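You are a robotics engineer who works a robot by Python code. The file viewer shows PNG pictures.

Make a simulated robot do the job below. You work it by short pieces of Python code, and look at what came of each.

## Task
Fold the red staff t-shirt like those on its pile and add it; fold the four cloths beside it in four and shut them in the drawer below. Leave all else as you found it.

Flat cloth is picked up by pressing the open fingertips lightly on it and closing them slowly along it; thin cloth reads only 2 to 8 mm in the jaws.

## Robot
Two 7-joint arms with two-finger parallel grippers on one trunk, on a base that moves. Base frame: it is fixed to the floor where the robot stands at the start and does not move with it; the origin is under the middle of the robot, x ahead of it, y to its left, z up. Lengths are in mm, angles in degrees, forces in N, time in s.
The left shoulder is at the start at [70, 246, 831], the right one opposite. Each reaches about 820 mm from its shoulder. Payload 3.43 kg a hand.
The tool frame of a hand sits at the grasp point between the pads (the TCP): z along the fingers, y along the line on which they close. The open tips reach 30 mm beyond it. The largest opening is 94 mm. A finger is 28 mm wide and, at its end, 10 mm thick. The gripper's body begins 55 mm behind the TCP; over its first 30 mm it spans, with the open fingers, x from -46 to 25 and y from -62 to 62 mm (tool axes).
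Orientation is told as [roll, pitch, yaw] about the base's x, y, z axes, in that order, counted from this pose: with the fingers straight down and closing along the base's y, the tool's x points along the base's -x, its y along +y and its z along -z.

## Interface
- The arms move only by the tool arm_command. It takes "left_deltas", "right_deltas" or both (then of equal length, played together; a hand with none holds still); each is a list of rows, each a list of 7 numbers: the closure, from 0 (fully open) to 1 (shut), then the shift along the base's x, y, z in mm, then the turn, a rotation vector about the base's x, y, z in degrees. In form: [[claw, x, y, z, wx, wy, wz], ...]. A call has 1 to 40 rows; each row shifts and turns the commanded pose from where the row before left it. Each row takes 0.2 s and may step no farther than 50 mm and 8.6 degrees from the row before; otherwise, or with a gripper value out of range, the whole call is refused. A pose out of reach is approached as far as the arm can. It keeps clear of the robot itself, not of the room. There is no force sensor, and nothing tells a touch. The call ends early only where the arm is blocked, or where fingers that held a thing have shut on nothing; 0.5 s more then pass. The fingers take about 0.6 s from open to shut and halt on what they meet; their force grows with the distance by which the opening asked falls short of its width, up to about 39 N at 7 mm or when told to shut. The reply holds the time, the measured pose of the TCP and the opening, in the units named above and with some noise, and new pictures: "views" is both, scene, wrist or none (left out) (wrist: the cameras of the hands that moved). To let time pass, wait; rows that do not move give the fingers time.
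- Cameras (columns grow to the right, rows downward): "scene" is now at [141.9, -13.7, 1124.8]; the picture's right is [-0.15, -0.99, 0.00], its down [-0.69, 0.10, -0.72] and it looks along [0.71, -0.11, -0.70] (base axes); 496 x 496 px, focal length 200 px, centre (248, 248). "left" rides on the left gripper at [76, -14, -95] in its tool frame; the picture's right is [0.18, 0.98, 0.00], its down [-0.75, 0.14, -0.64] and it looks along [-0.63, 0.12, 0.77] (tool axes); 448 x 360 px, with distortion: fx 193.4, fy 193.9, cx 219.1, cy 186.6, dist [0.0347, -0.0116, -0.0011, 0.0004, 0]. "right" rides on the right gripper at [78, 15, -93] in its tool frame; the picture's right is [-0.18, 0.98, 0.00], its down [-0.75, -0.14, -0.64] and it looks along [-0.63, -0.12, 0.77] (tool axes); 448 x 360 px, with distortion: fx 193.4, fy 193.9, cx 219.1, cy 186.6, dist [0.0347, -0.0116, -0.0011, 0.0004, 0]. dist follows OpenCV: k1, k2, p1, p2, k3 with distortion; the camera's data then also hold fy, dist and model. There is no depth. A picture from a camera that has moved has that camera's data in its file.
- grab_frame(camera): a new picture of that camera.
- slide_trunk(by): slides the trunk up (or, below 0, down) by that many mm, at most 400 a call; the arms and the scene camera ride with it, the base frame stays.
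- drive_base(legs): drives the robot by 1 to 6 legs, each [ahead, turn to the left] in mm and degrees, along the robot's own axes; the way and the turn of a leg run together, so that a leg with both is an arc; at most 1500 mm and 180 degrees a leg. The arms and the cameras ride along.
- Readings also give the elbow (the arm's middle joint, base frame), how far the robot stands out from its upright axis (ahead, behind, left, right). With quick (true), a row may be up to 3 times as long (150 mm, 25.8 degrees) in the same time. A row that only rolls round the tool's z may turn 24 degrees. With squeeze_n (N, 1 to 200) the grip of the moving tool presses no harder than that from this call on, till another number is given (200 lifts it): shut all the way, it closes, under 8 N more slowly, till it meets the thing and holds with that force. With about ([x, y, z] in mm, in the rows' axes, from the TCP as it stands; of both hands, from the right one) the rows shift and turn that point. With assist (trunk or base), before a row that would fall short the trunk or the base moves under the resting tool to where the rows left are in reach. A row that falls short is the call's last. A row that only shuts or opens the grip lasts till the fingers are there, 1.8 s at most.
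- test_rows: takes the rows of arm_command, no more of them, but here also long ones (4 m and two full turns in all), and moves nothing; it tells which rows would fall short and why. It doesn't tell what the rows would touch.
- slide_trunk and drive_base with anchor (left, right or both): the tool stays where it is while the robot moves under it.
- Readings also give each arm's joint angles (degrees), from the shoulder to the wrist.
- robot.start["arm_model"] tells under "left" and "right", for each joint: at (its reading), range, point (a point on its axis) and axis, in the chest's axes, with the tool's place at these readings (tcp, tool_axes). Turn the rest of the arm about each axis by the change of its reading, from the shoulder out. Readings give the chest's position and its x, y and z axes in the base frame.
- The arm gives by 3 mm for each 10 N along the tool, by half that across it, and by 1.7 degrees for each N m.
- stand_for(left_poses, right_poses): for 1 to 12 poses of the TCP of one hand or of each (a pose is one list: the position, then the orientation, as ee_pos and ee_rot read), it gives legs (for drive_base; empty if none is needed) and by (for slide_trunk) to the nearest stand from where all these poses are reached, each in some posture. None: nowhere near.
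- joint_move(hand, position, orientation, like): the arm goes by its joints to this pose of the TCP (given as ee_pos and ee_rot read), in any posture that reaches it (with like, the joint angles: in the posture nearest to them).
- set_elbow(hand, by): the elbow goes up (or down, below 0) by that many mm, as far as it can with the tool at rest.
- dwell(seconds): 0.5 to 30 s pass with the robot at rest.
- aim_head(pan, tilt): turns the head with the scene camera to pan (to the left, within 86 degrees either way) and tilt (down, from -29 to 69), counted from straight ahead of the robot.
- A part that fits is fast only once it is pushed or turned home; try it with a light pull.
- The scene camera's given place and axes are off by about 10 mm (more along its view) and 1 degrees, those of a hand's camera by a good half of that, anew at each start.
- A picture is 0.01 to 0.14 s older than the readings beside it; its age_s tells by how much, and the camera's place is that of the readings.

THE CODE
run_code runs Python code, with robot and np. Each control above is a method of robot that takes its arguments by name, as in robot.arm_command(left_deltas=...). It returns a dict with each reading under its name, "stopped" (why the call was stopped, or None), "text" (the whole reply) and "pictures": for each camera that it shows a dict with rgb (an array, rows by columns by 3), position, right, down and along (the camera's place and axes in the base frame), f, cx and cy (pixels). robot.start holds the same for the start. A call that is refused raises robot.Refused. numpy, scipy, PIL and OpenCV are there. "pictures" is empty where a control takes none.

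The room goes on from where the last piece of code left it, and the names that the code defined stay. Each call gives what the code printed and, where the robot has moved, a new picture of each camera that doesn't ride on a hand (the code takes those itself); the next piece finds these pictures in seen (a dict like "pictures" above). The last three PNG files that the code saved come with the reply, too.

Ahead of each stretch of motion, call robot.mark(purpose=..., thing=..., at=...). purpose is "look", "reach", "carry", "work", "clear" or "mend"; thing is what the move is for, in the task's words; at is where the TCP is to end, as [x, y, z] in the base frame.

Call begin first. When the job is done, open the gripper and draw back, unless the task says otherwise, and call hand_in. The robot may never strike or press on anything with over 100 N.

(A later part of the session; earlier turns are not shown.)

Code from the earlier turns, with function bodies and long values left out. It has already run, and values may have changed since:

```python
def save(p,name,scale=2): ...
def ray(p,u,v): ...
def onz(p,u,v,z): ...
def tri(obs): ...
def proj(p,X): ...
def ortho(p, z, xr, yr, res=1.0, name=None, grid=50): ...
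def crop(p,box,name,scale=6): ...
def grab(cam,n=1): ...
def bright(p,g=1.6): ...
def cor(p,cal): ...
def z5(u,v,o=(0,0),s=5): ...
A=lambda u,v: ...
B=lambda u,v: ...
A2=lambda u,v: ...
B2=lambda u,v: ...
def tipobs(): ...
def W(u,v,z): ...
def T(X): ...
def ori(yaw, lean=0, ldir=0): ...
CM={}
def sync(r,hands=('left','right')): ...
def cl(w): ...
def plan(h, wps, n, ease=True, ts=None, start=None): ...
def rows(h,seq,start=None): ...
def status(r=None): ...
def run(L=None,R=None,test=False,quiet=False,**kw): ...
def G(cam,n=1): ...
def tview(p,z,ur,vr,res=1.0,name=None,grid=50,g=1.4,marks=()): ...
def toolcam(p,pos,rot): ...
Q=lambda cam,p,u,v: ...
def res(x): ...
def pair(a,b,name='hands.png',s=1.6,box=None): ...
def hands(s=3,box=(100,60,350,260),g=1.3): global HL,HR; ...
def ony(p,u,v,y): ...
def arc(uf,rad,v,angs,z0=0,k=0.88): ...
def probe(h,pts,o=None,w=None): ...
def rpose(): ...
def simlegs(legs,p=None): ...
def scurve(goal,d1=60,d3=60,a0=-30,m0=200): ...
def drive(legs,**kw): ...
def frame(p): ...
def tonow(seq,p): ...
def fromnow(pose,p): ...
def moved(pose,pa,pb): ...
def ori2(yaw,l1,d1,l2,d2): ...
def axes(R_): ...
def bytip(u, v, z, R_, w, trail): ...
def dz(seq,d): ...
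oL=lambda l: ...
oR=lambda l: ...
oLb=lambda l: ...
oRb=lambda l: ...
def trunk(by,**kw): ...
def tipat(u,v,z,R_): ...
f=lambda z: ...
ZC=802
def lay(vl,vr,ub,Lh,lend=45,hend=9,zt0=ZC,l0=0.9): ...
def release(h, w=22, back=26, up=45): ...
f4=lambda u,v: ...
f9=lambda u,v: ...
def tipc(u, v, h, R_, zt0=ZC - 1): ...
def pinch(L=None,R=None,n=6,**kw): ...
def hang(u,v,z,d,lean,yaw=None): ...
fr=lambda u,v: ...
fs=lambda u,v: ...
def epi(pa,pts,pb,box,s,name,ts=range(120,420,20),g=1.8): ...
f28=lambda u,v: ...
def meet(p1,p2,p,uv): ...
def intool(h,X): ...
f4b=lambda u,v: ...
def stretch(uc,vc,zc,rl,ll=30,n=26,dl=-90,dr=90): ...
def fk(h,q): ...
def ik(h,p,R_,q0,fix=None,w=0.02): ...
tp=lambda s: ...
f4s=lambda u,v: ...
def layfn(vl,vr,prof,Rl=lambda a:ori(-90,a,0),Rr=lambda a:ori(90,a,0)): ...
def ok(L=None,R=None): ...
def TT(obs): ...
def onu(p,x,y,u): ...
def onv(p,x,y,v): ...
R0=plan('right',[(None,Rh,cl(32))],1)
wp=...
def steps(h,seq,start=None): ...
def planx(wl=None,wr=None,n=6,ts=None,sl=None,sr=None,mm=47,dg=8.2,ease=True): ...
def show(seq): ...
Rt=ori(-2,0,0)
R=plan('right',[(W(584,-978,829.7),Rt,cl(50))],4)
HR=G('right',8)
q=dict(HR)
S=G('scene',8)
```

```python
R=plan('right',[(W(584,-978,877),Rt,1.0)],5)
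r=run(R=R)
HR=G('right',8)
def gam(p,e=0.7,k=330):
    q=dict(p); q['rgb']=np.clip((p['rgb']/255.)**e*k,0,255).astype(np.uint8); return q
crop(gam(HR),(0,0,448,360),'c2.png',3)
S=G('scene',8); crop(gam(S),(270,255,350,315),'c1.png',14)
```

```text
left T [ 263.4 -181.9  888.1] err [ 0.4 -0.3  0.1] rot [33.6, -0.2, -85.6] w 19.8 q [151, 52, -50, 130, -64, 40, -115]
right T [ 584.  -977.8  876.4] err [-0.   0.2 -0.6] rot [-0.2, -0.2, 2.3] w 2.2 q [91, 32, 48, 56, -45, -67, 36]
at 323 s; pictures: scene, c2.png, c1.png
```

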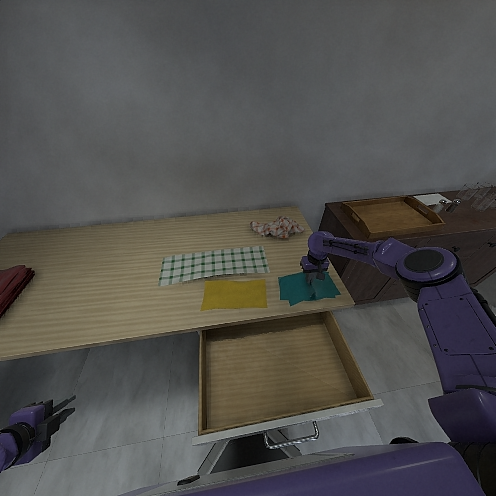

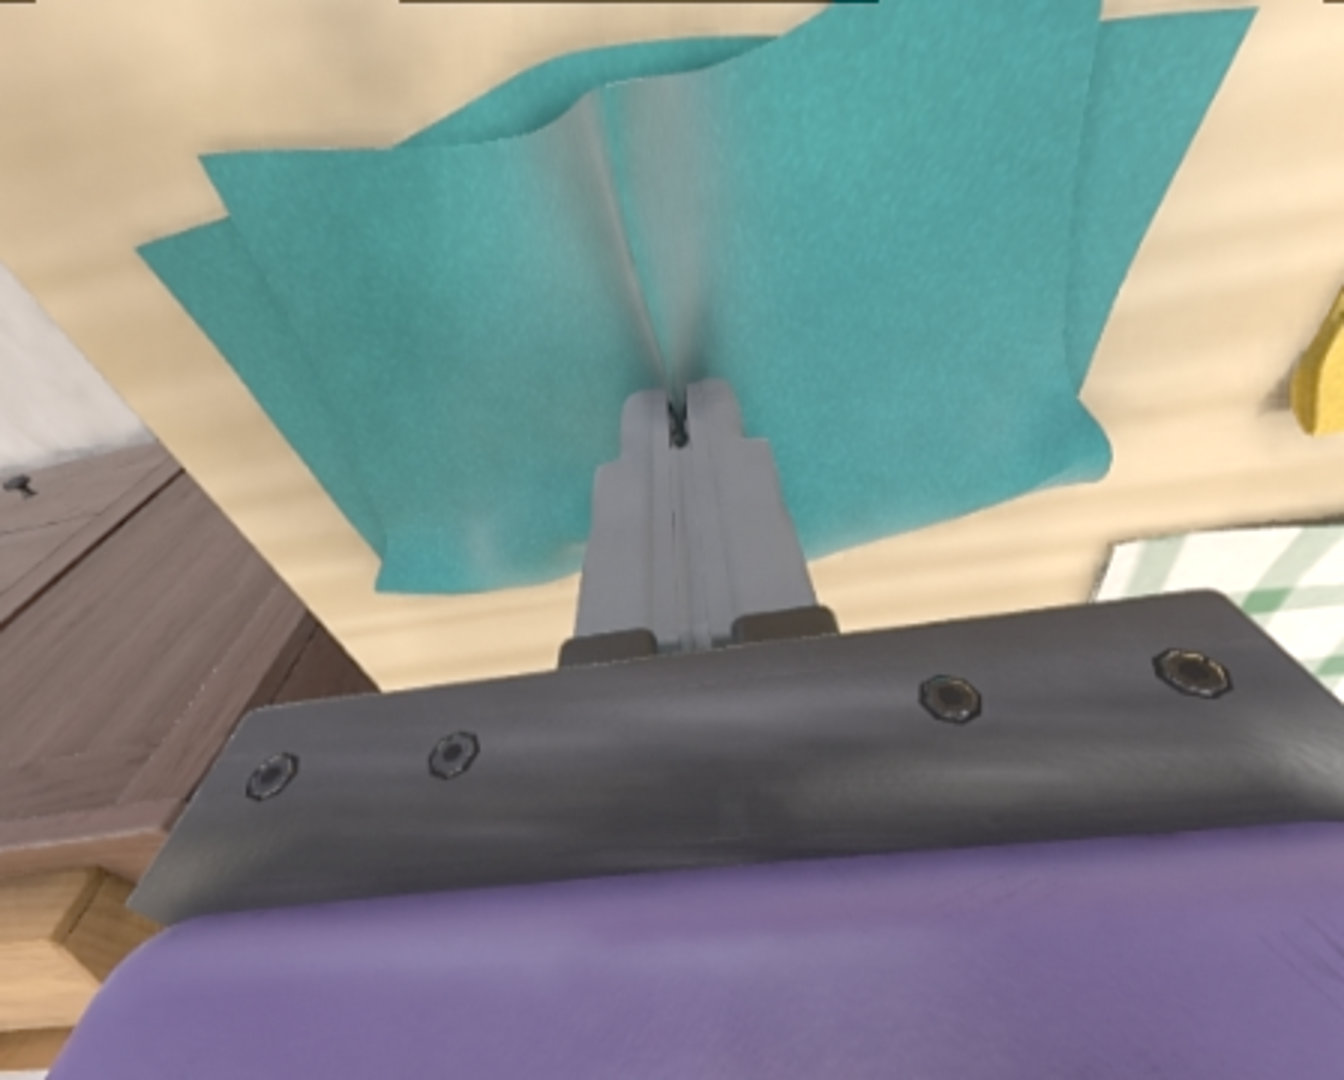

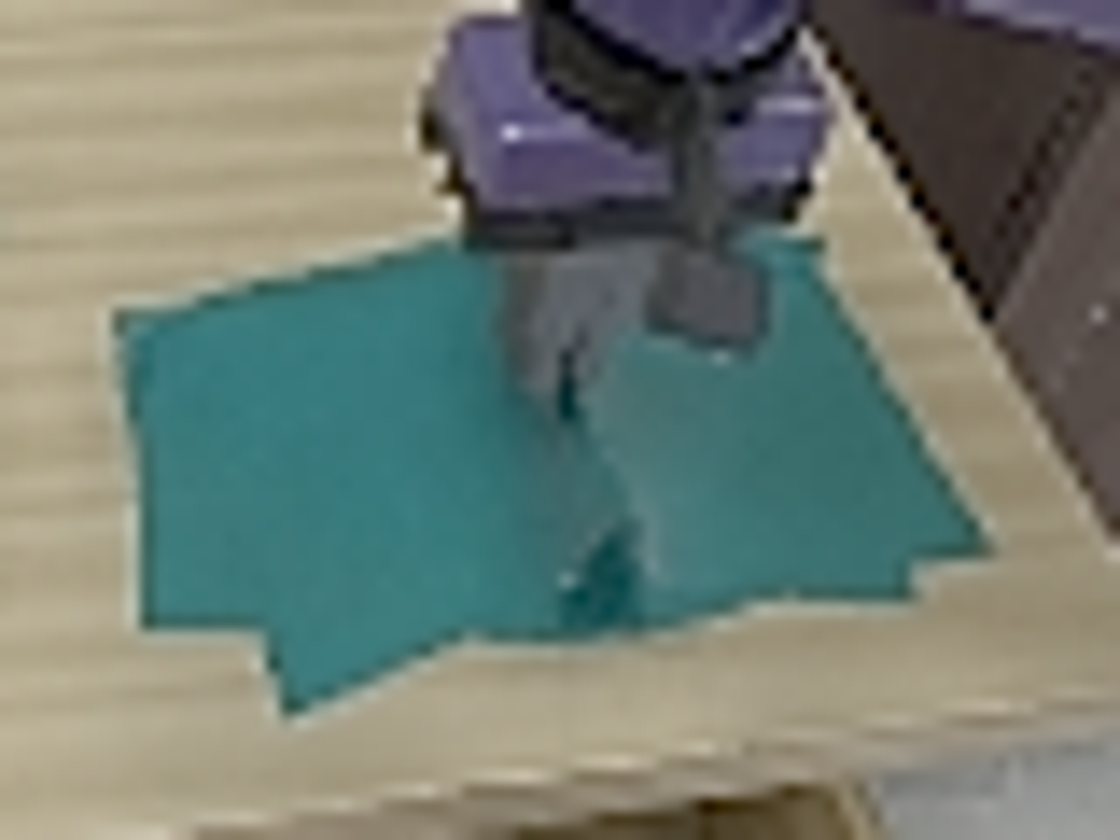

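```python
robot.mark(purpose='mend',thing='teal cloth',at=[float(x) for x in W(622,-978,831)])
R=plan('right',[(W(584,-978,846),Rt,1.0)],3)
R+=plan('right',[(W(586,-978,846),Rt,cl(40)),(W(612,-979,850),Rt,cl(64)),(W(622,-979,848),Rt,cl(64))],5,ts=[2,4,5],ease=False,start=R[-1])
print(ok(R=R+plan('right',[(W(622,-979,829),Rt,cl(64))],2,start=R[-1])))
r=run(R=R)
HR=G('right',6); crop(gam(HR),(0,0,448,360),'c2.png',3)
S=G('scene',8); crop(gam(S),(270,255,350,315),'c1.png',14)
```

```text
right hand would fall short: row 10 (row 10: the arm is stretched; short by 6.0 mm and 0.0 degrees; the last pose is in reach with the trunk moved by -50.0 mm; with assist the robot looks for a place from which the rows are in reach)
False
left T [ 263.4 -182.2  888.3] err [ 0.4 -0.6  0.3] rot [33.6, -0.2, -85.6] w 19.8 q [151, 52, -50, 130, -64, 40, -115]
right T [ 621.7 -979.4  847.9] err [-0.3 -0.4 -0.1] rot [-0.1, 0.1, 2.8] w 64.3 q [76, 16, 57, 19, -36, -77, 23]
at 326 s; pictures: scene, c2.png, c1.png
```

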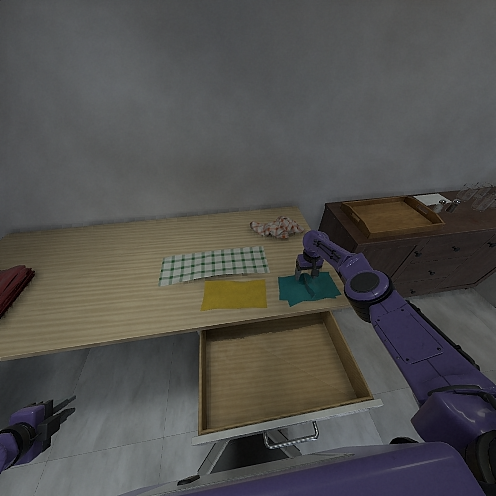

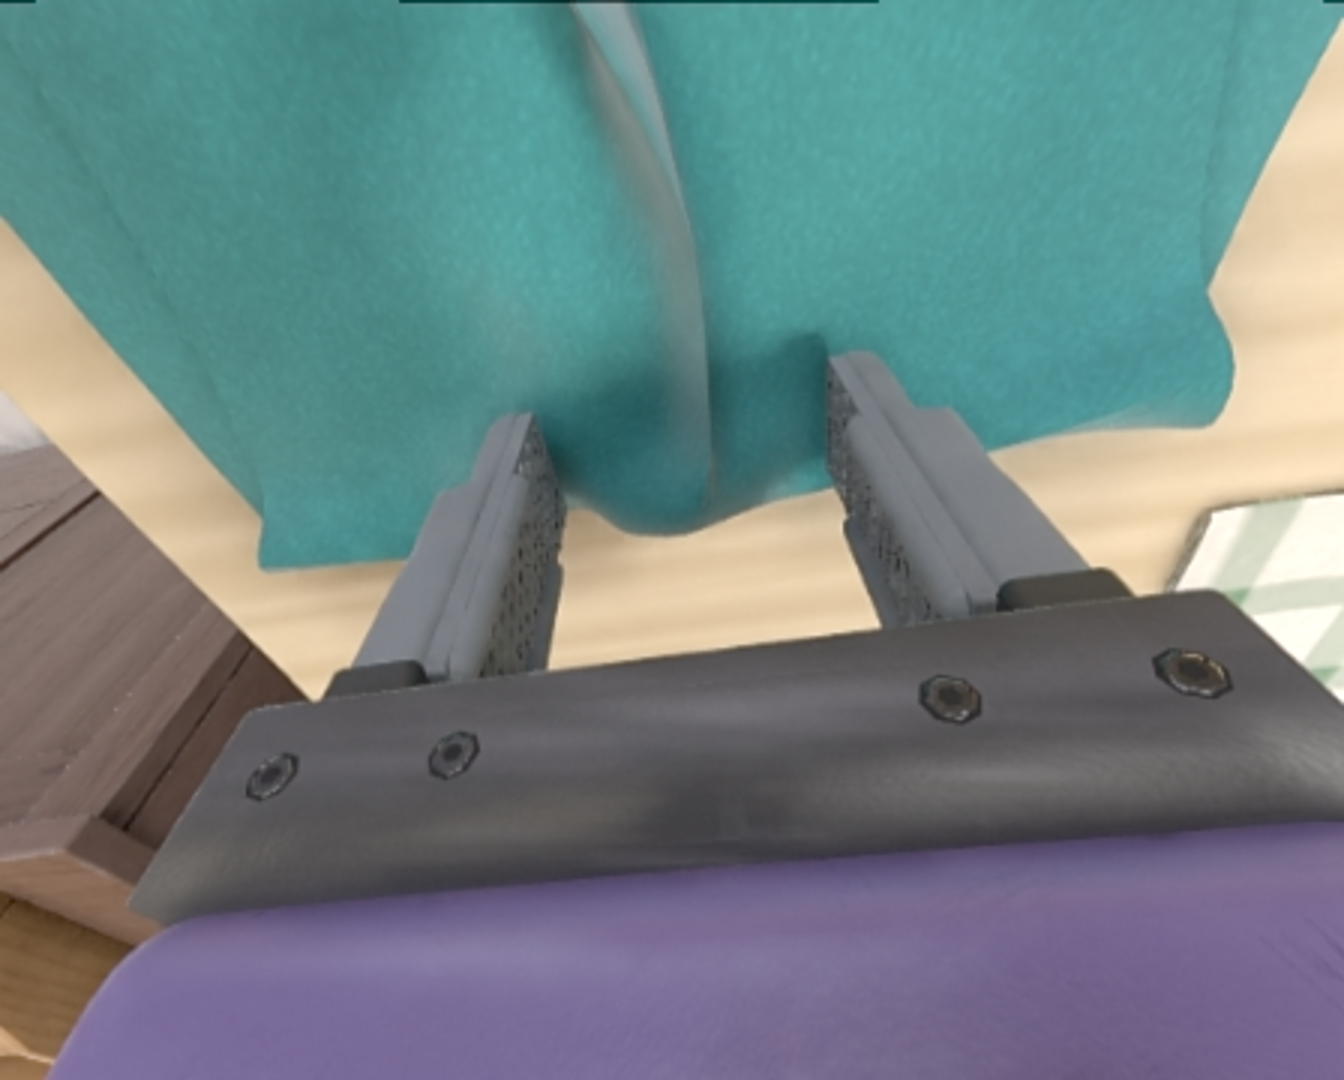

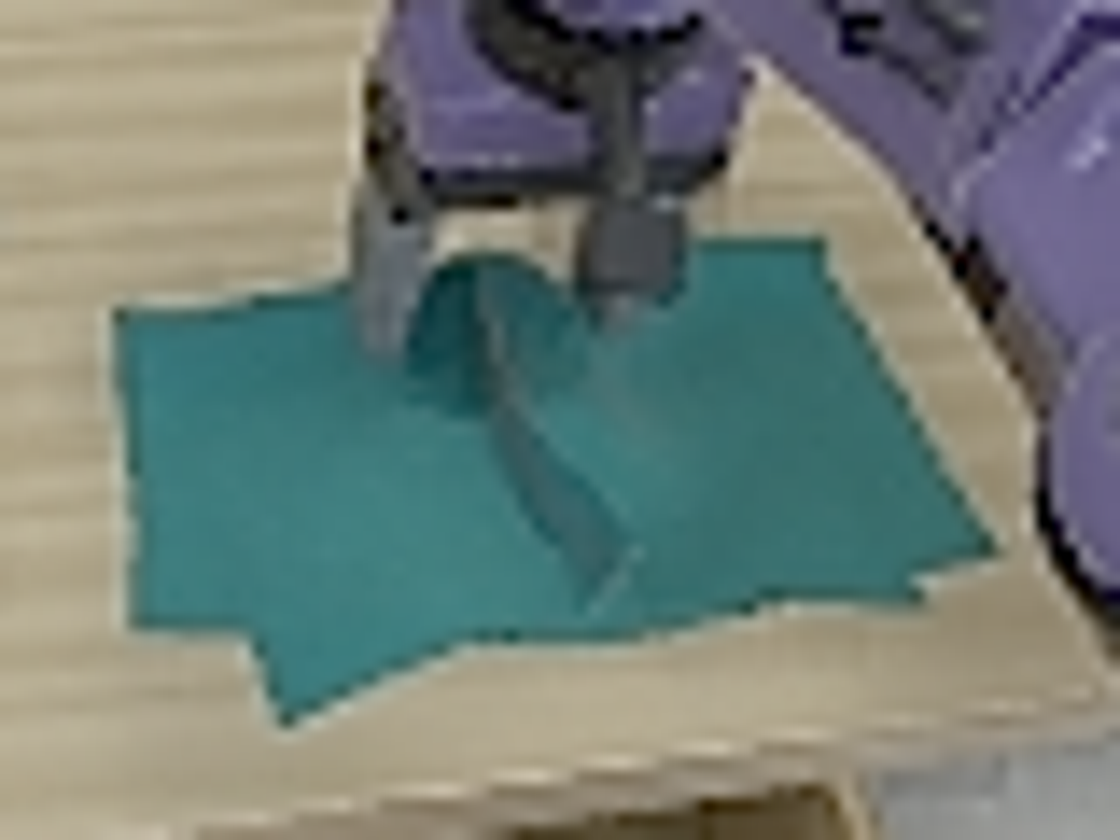

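```python
tview(gam(HR),ZC+3,(520,700),(-1140,-820),0.3,'top.png',grid=25,g=1.0)
print(TT([(HR,665/3,533/3),(S,270+490/14,255+255/14)]))
print(TT([(HR,262/3,568/3),(S,270+825/14,255+240/14)]))
print(TT([(HR,1215/3,425/3),(S,270+115/14,255+312/14)]))
```

```text
(array([ 637.9, -987.5,  828.2]), ([2.4, 2.4],))
(array([  637.9, -1106.8,   811.8]), ([2.3, 2.3],))
(array([ 639.8, -863.9,  821.8]), ([2.6, 2.6],))
at 326 s; pictures: top.png
```

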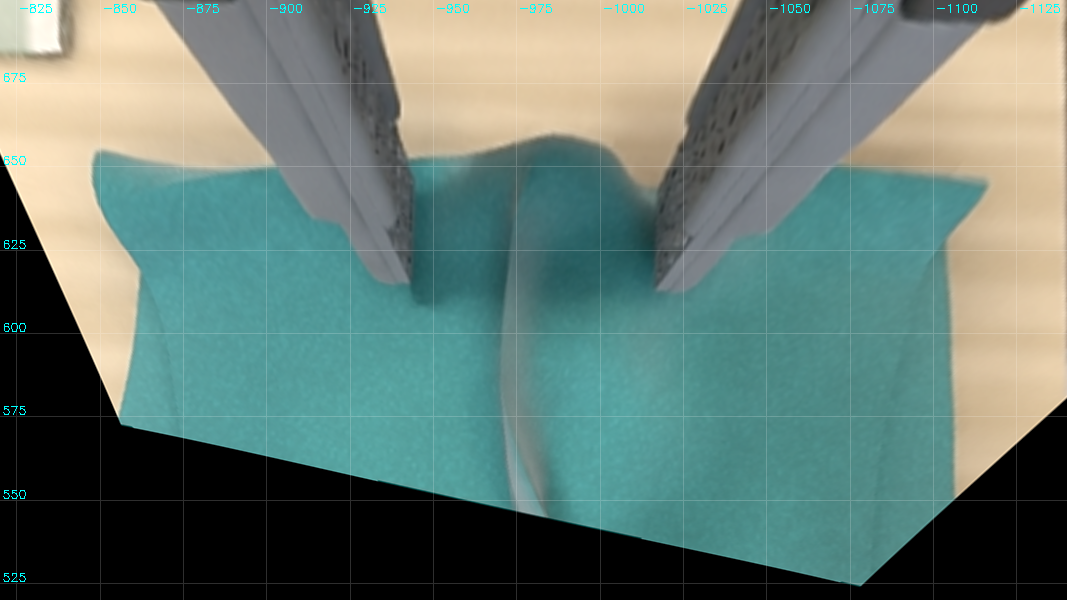

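```python
Rt=ori(-2,4,0)
p=tipc(616,-983,-2,Rt)
R=plan('right',[(p,Rt,cl(64))],3)
assert ok(R=R)
r=run(R=R)
robot.mark(purpose='work',thing='teal cloth',at=[float(x) for x in W(616,-983,900)])
r=pinch(R=(0,0),n=8)
HR=G('right',6); crop(gam(HR),(0,0,448,360),'c2.png',3)
S=G('scene',8); crop(gam(S),(270,255,350,315),'c1.png',14)
```

```text
every row is in reach
left T [ 263.1 -181.5  887.8] err [ 0.   0.1 -0.2] rot [33.6, -0.2, -85.6] w 19.8 q [151, 52, -50, 130, -64, 40, -115]
right T [ 614.6 -982.6  832.8] err [0.7 0.4 3.1] rot [0.1, -4.2, 2.4] w 64.3 q [80, 24, 52, 36, -42, -64, 26]
left T [ 262.7 -181.6  888.1] err [-0.4  0.   0.1] rot [33.7, -0.2, -85.6] w 19.8 q [151, 52, -50, 130, -64, 40, -115]
right T [ 614.2 -982.9  833.8] err [0.3 0.1 4.1] rot [0.4, -4.4, 2.2] w 8.0 q [80, 24, 52, 36, -42, -64, 26]
at 335 s; pictures: scene, c2.png, c1.png
```

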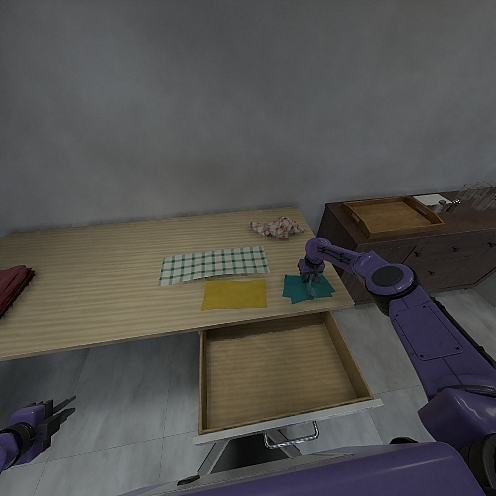

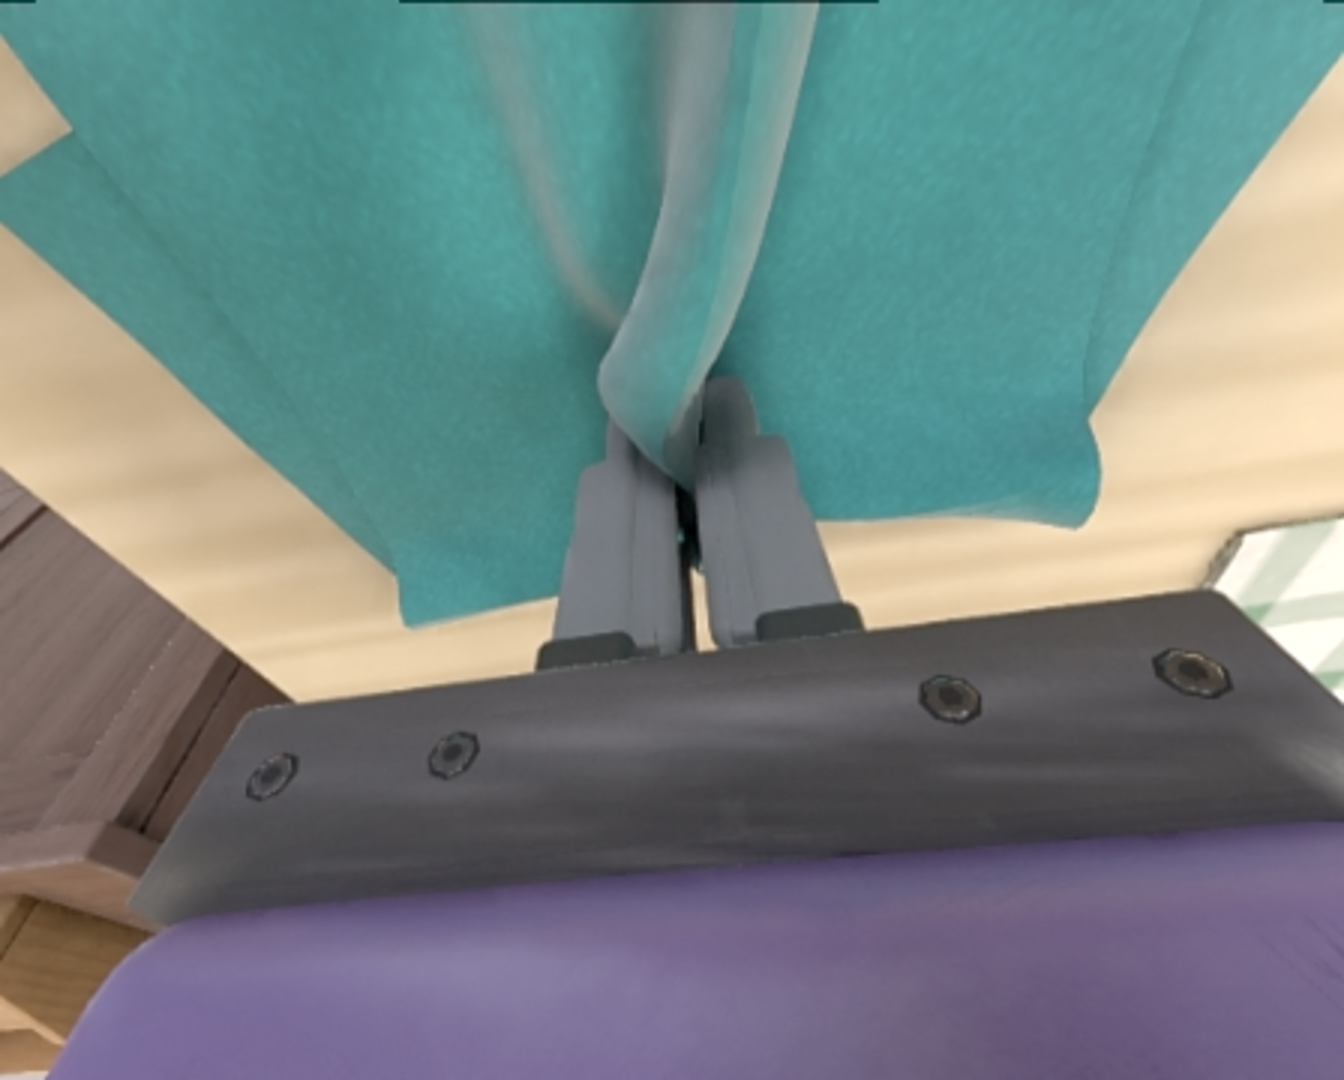

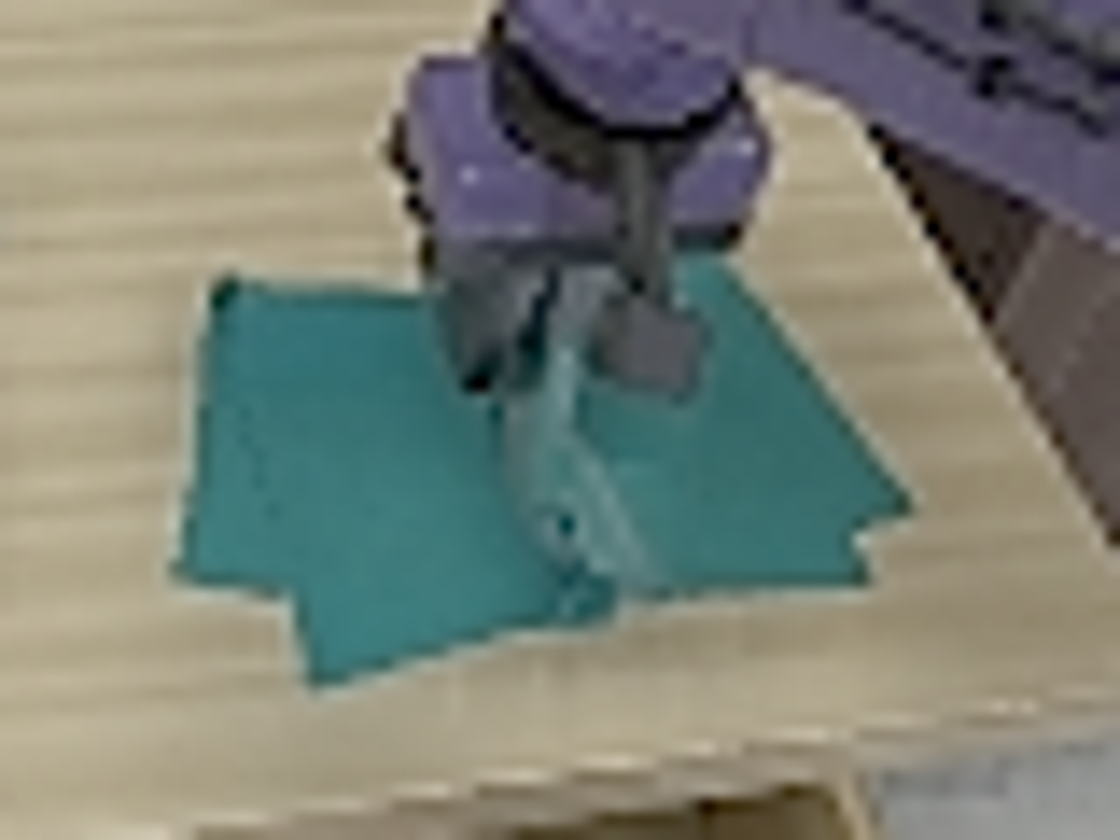

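```python
print(CM['right'][2], r['stopped']); print(r['text'][:700])
tview(gam(HR),ZC+3,(520,700),(-1140,-820),0.3,'top.png',grid=25,g=1.0)
```

```text
1.0 None
clock: 335.1
left_ee_pos: [276.1, -160.4, 888.1]
left_ee_rot: [33.7, -0.2, -85.6]
left_width: 19.8
left_joint angles: [151.0, 52.0, -50.3, 130.2, -63.7, 39.5, -115.1]
left_elbow: [156.0, -147.0, 1381.0]
right_ee_pos: [689.4, -931.7, 833.8]
right_ee_rot: [0.4, -4.4, 2.2]
right_width: 8.0
right_joint angles: [79.9, 23.8, 52.1, 36.4, -42.3, -63.5, 25.9]
right_elbow: [383.0, -964.0, 1184.0]
right joints allow a turn about the tool's z of: [150.0, -200.0]
trunk travel left (down, up): [-830.0, 10.0]
robot x, y, heading: [23.0, -648.1, 3.8]
stands out: [690.0, 270.0, 570.0, 410.0]
chest position: [22.7, -644.8, 1250.1]
chest axes: [[0.9978, 0.0664, 0.0011], [-0.0664, 0.9978, -0.0007], [-0.0011, 0.
at 335 s; pictures: top.png
```

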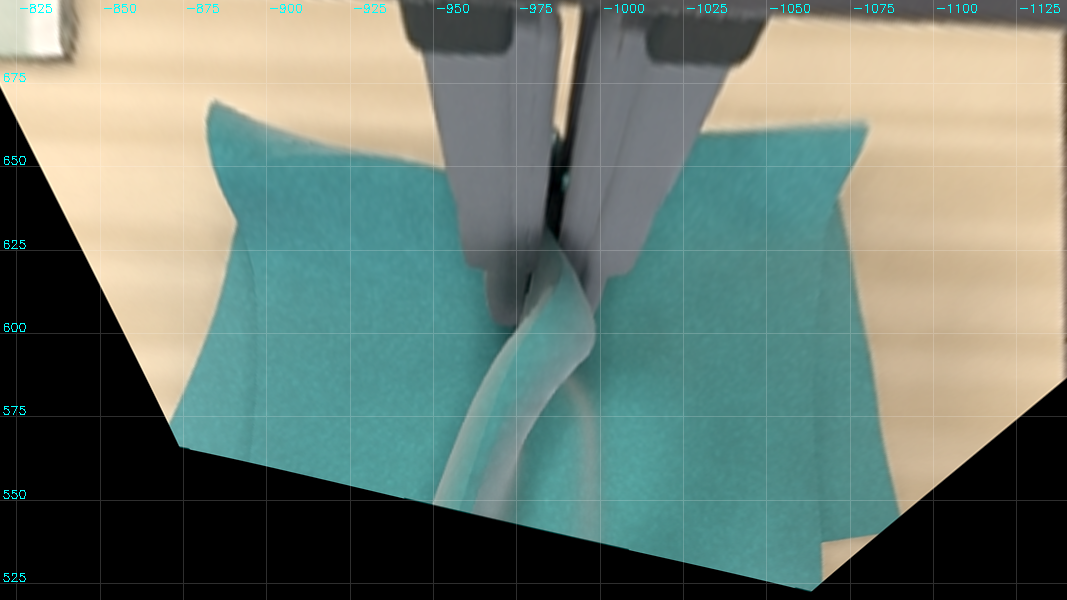

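```python
Rt2=ori(-2,14,0)
p=tipat(606,-983,802+135,Rt2)[0]
R=plan('right',[(p,Rt2,1.0)],9)
assert ok(R=R)
r=run(R=R)
HR=G('right',6); crop(gam(HR),(0,0,448,360),'c2.png',3)
S=G('scene',8); crop(gam(S),(270,235,370,315),'c1.png',12)
```

```text
every row is in reach
left T [ 263.5 -182.   888.2] err [ 0.5 -0.4  0.2] rot [33.6, -0.2, -85.6] w 19.8 q [151, 52, -50, 130, -64, 40, -115]
right T [ 598.6 -982.9  965.6] err [-0.1  0.1 -0.5] rot [0.6, -14.1, 2.4] w 6.7 q [107, 42, 45, 76, -59, -57, 44]
at 339 s; pictures: scene, c2.png, c1.png
```

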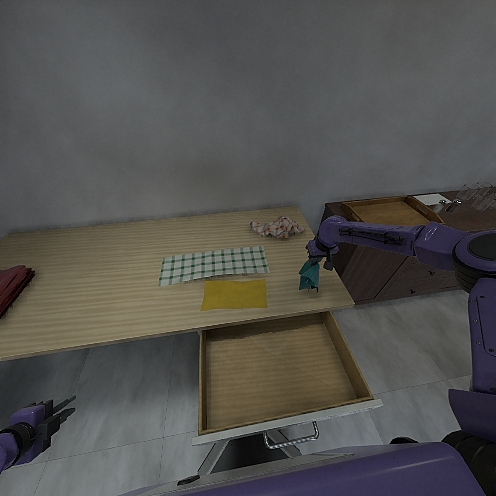

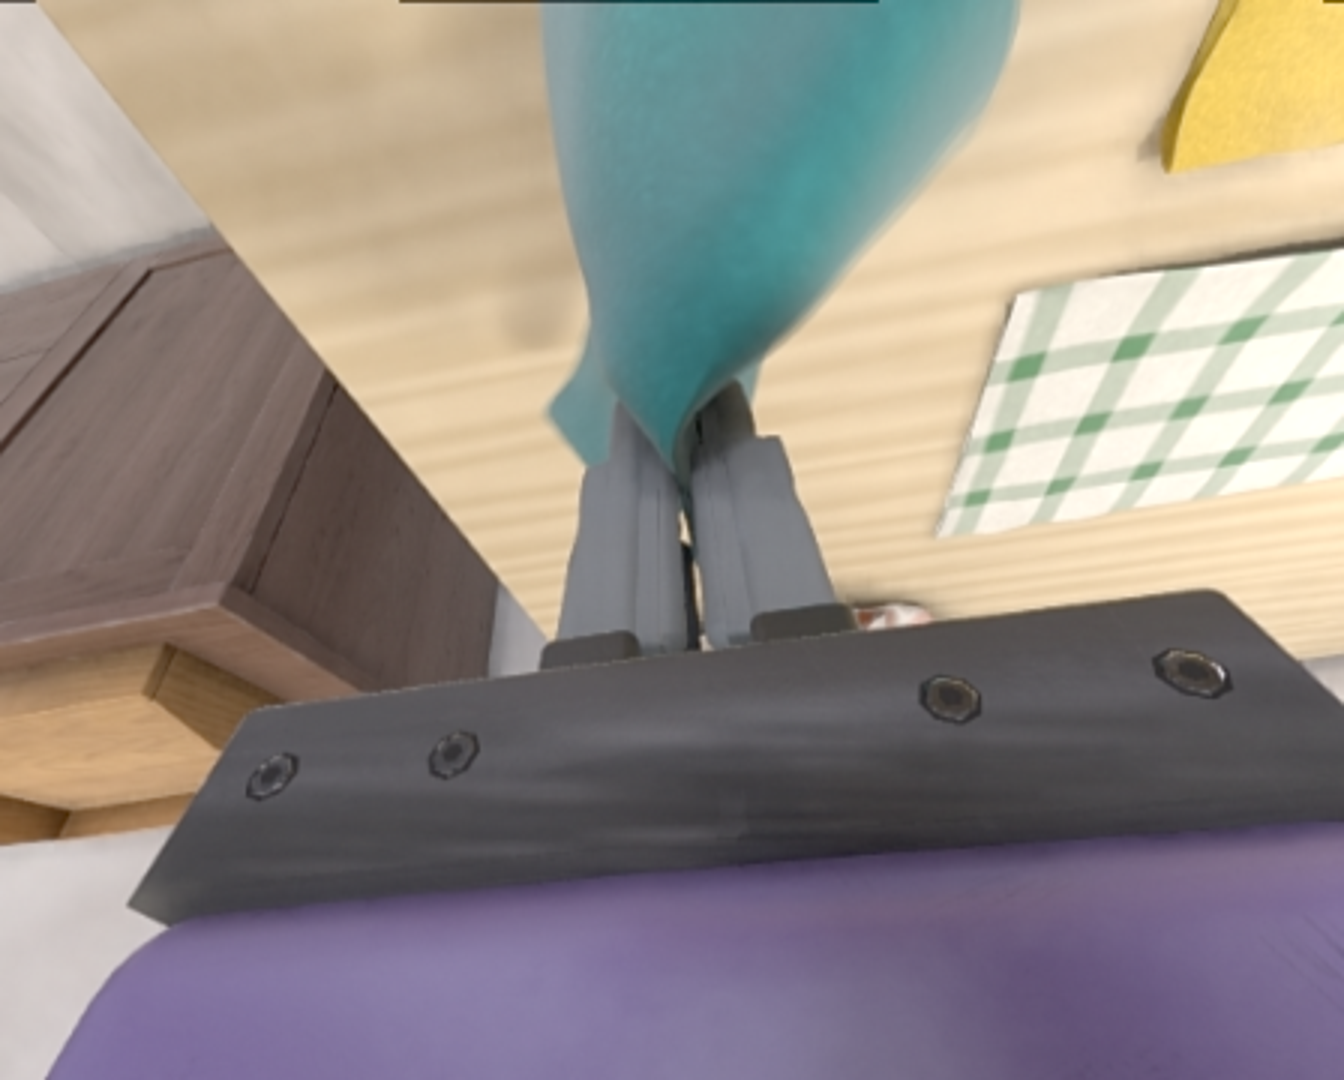

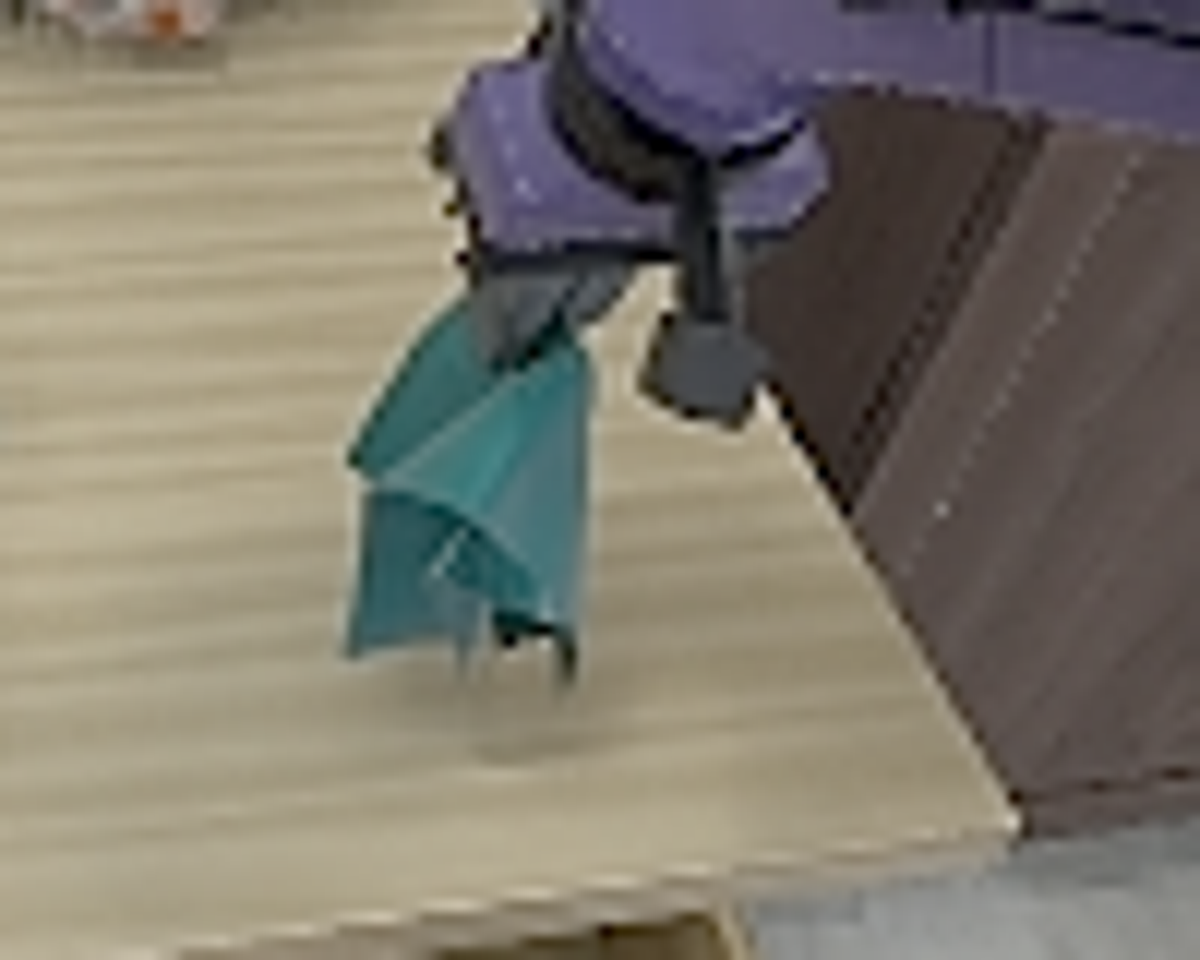

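```python
def Rpk(yaw,a,b):
    # hanging packet: in-plane lean a, trailing lean b (drag toward yaw-90)
    return ori2(yaw,a,yaw,b,yaw+90)
a=22; ZF=665
res={}
for name,yaws in (('pos',[60,130,180+a]),('neg',[-50,-105,-180+a])):
    wp=[tipat(500,-975,955,Rpk(yaws[0],18,0))+(1.0,), tipat(360,-985,930,Rpk(yaws[1],22,0))+(1.0,), tipat(300,-1003,850,Rpk(yaws[2],a+4,4))+(1.0,)]
    _,A=planx(wr=wp,n=14)
    d=np.array([-np.sin(np.radians(a)),np.cos(np.radians(a))])
    w2=[tipat(*(np.array([300,-1003])+d*s),ZF+h,Rpk(yaws[2],a+4,b))+(1.0,) for s,h,b in ((5,135,10),(50,85,22),(95,40,32),(128,16,38))]
    _,B=planx(wr=w2,n=10,sr=A[-1])
    print(name,len(A),len(B)); 
    t=run(R=(A+B)[::2],test=True); res[name]=(A,B)
print(axes(B[-1][1]))
```

```text
pos 35 10
every row is in reach
neg 26 10
right hand would fall short: row 16, 17, 18 (row 16: the arm would meet the robot's body; short by 35.0 mm and 6.0 degrees; another posture of the arm reaches the last pose; with assist the robot looks for a place from which the rows are in reach)
[[ 0.80436168  0.59314092 -0.03444038]
 [ 0.40103994 -0.58479436 -0.70511171]
 [-0.43837115  0.55335287 -0.70825937]]
at 339 s; pictures: scene
```

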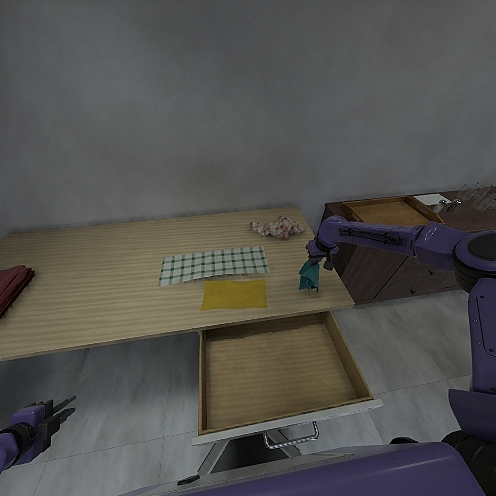

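```python
wp=[tipat(510,-975,955,Rpk(62,18,0))+(1.0,), tipat(385,-985,940,Rpk(132,22,0))+(1.0,), tipat(325,-1000,850,Rpk(202,26,3))+(1.0,)]
_,A=planx(wr=wp,n=20,ts=[8,15,24]); print(len(A)); show(A)
assert ok(R=A)
robot.mark(purpose='carry',thing='teal cloth',at=[float(x) for x in W(277,-860,702)])
r=run(R=A)
HR=G('right',6); crop(gam(HR),(0,0,448,360),'c2.png',3)
S=G('scene',8); crop(gam(S),(270,300,400,420),'c1.png',9)
```

```text
41
[ 597 -983  967] [ 594 -983  968] [ 591 -983  970] [ 587 -982  971] [ 583 -982  973] [ 578 -982  974] [ 573 -982  976] [ 567 -982  977] [ 561 -982  979] [ 554 -982  980] [ 546 -982  981] [ 538 -982  982] [ 529 -983  983] [ 520 -983  983] [ 510 -983  984] [ 499 -983  983] [ 487 -984  983] [ 473 -985  982] [ 458 -987  980] [ 443 -989  979] [ 429 -990  976] [ 415 -992  974] [ 404 -993  971] [ 395 -993  969] [ 387 -993  966] [ 381 -994  961] [ 374 -994  957] [ 368 -994  951] [ 363 -994  945] [ 358 -994  938] [ 353 -994  932] [ 349 -994  925] [ 346 -994  918] [ 344 -994  912] [ 341 -994  905] [ 340 -994  899] [ 339 -994  894] [ 338 -994  889] [ 337 -994  884] [ 337 -994  880] [ 337 -994  877]
every row is in reach
left T [ 263.6 -182.   888. ] err [ 0.6 -0.4  0. ] rot [33.6, -0.2, -85.6] w 19.8 q [151, 52, -50, 130, -64, 40, -115]
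right T [ 337.1 -994.3  876.5] err [ 0.5 -0.7 -0.4] rot [2.8, -26.2, -153.4] w 7.0 q [90, 61, 56, 105, -62, -99, -129]
at 348 s; pictures: scene, c2.png, c1.png
```

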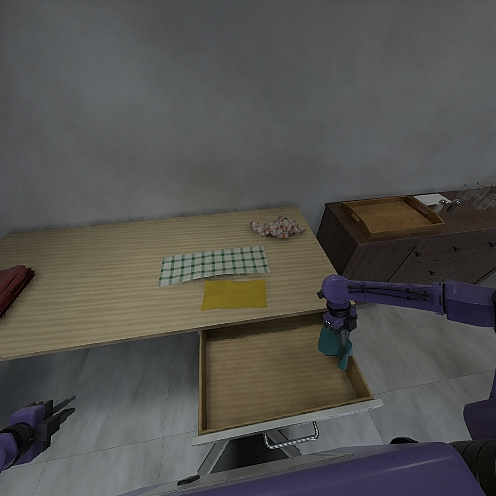

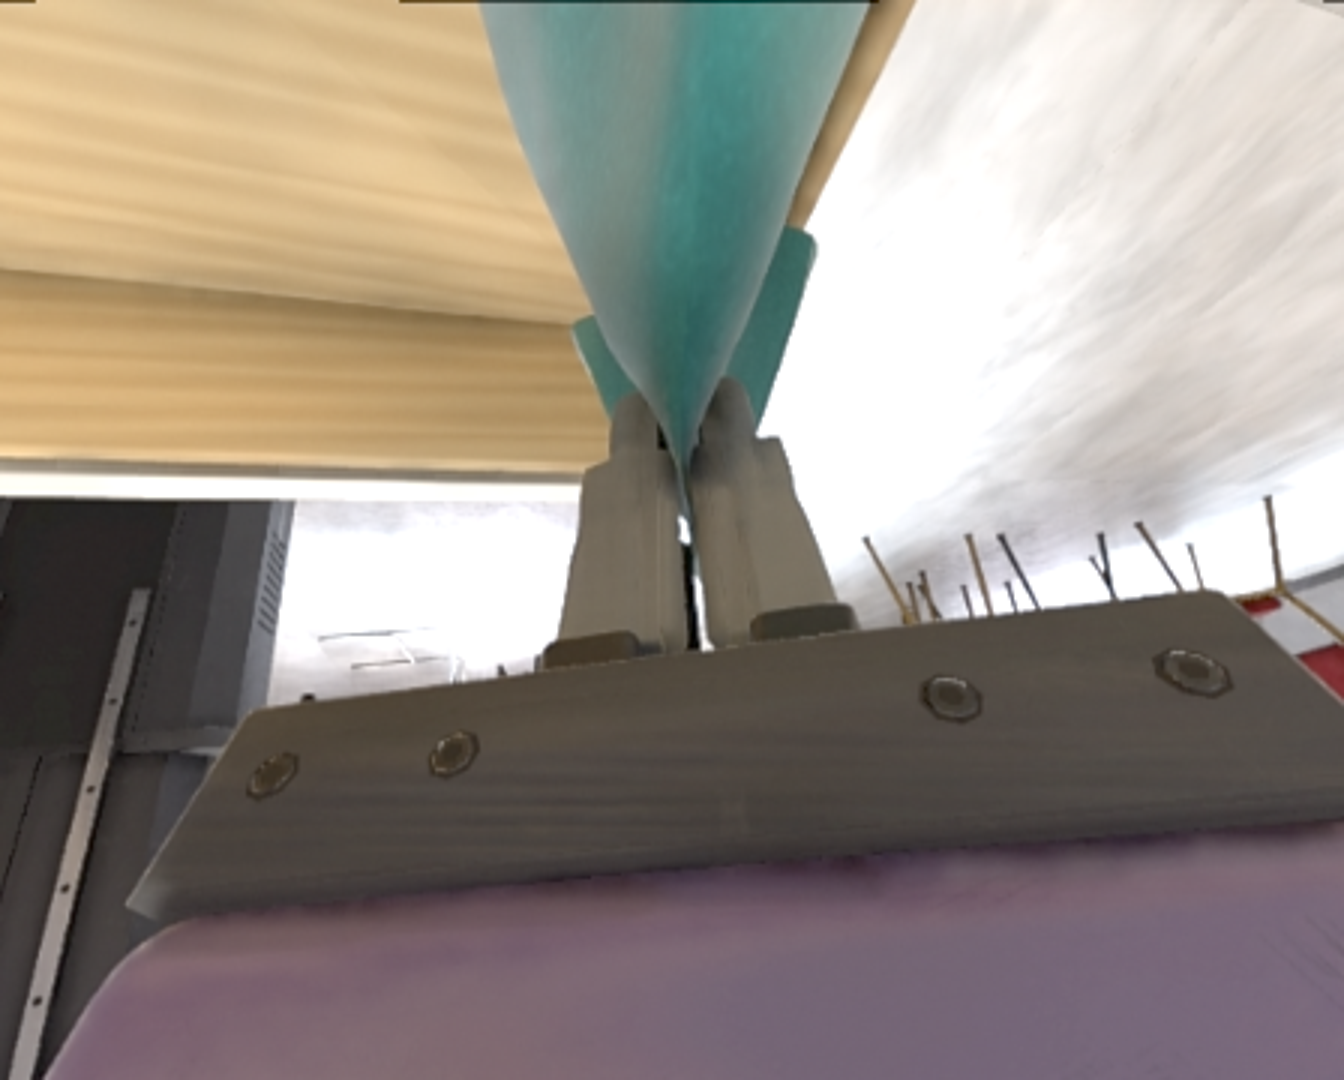

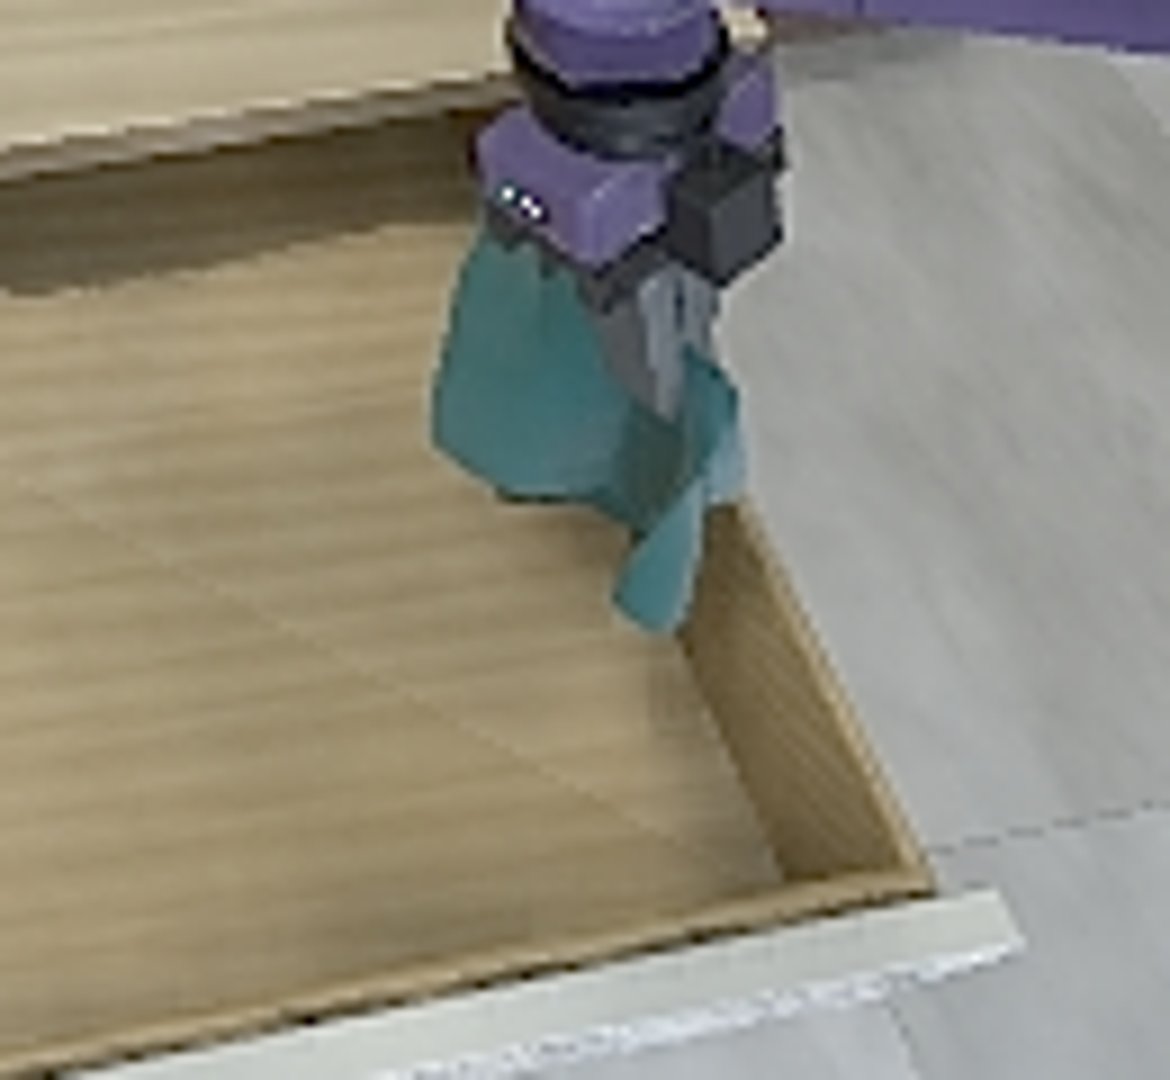

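```python
for u in (178,183,188):
    print(u,[onu(HR,x/3,y/3,u) for x,y in ((0,268),(300,296),(570,325))],[onu(HR,x/3,y/3,u) for x,y in ((0,458),(580,470))])
print('front top outer',[onu(HR,x/3,y/3,153) for x,y in ((0,497),(570,502))])
print('wall top',[np.round(T(onz(S,270+x/9,300+y/9,755))) for x,y in ((905,870),(735,510),(935,885))])
print('floor edge',[onv(S,270+x/9,300+y/9,-1046) for x,y in ((785,880),(680,640))])
print('corner A',TT([(HR,585/3,320/3),(S,270+640/9,300+625/9)]),'corner B',TT([(HR,805/3,235/3),(S,270+735/9,300+495/9)]))
```

```text
178 [array([ 178. , -739.8,  660.3]), array([ 178. , -861.2,  658.4]), array([  178. , -1001.2,   659.4])] [array([ 178. , -766.2,  763.9]), array([ 178. , -999.6,  760.6])]
183 [array([ 183. , -744.1,  665.7]), array([ 183. , -863. ,  663.8]), array([  183. , -1000.3,   664.7])] [array([ 183. , -769.9,  767.2]), array([ 183. , -998.7,  763.9])]
188 [array([ 188. , -748.3,  671. ]), array([ 188. , -864.9,  669.2]), array([ 188. , -999.4,  670.1])] [array([ 188. , -773.7,  770.5]), array([ 188. , -997.9,  767.3])]
front top outer [array([ 153. , -752.6,  767.2]), array([ 153. , -996.7,  765. ])]
wall top [array([  178., -1051.,   755.]), array([  297., -1052.,   755.]), array([  172., -1059.,   755.])]
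floor edge [array([  188.9, -1046. ,   669.5]), array([  272.4, -1046. ,   670.2])]
corner A (array([ 265.6, -994. ,  751.2]), ([2.4, 2.4],)) corner B (array([  306.2, -1066.4,   739.8]), ([3.2, 3.2],))
at 348 s; pictures: none, as the robot has not moved
```

```python
ZF=666
w2=[tipat(u,v,z,Rpk(202,26,b))+(1.0,) for u,v,z,b in ((317,-975,826,7),(307,-952,782,15),(292,-916,730,27),(279,-883,696,35),(271,-862,682,40))]
_,B=planx(wr=w2,n=14); print(len(B))
assert ok(R=B)
r=run(R=B)
HR=G('right',6); crop(gam(HR),(0,0,448,360),'c2.png',3)
S=G('scene',8); crop(gam(S),(270,310,390,420),'c1.png',10)
```

```text
14
every row is in reach
left T [ 263.6 -181.7  887.9] err [ 0.5 -0.1 -0.1] rot [33.6, -0.2, -85.6] w 19.8 q [151, 52, -50, 130, -64, 40, -115]
right T [ 273.4 -840.6  702.7] err [ 0.3 -0.3  0. ] rot [40.1, -26.2, -153.6] w 7.0 q [62, 7, 44, 79, -78, -105, -86]
at 352 s; pictures: scene, c2.png, c1.png
```

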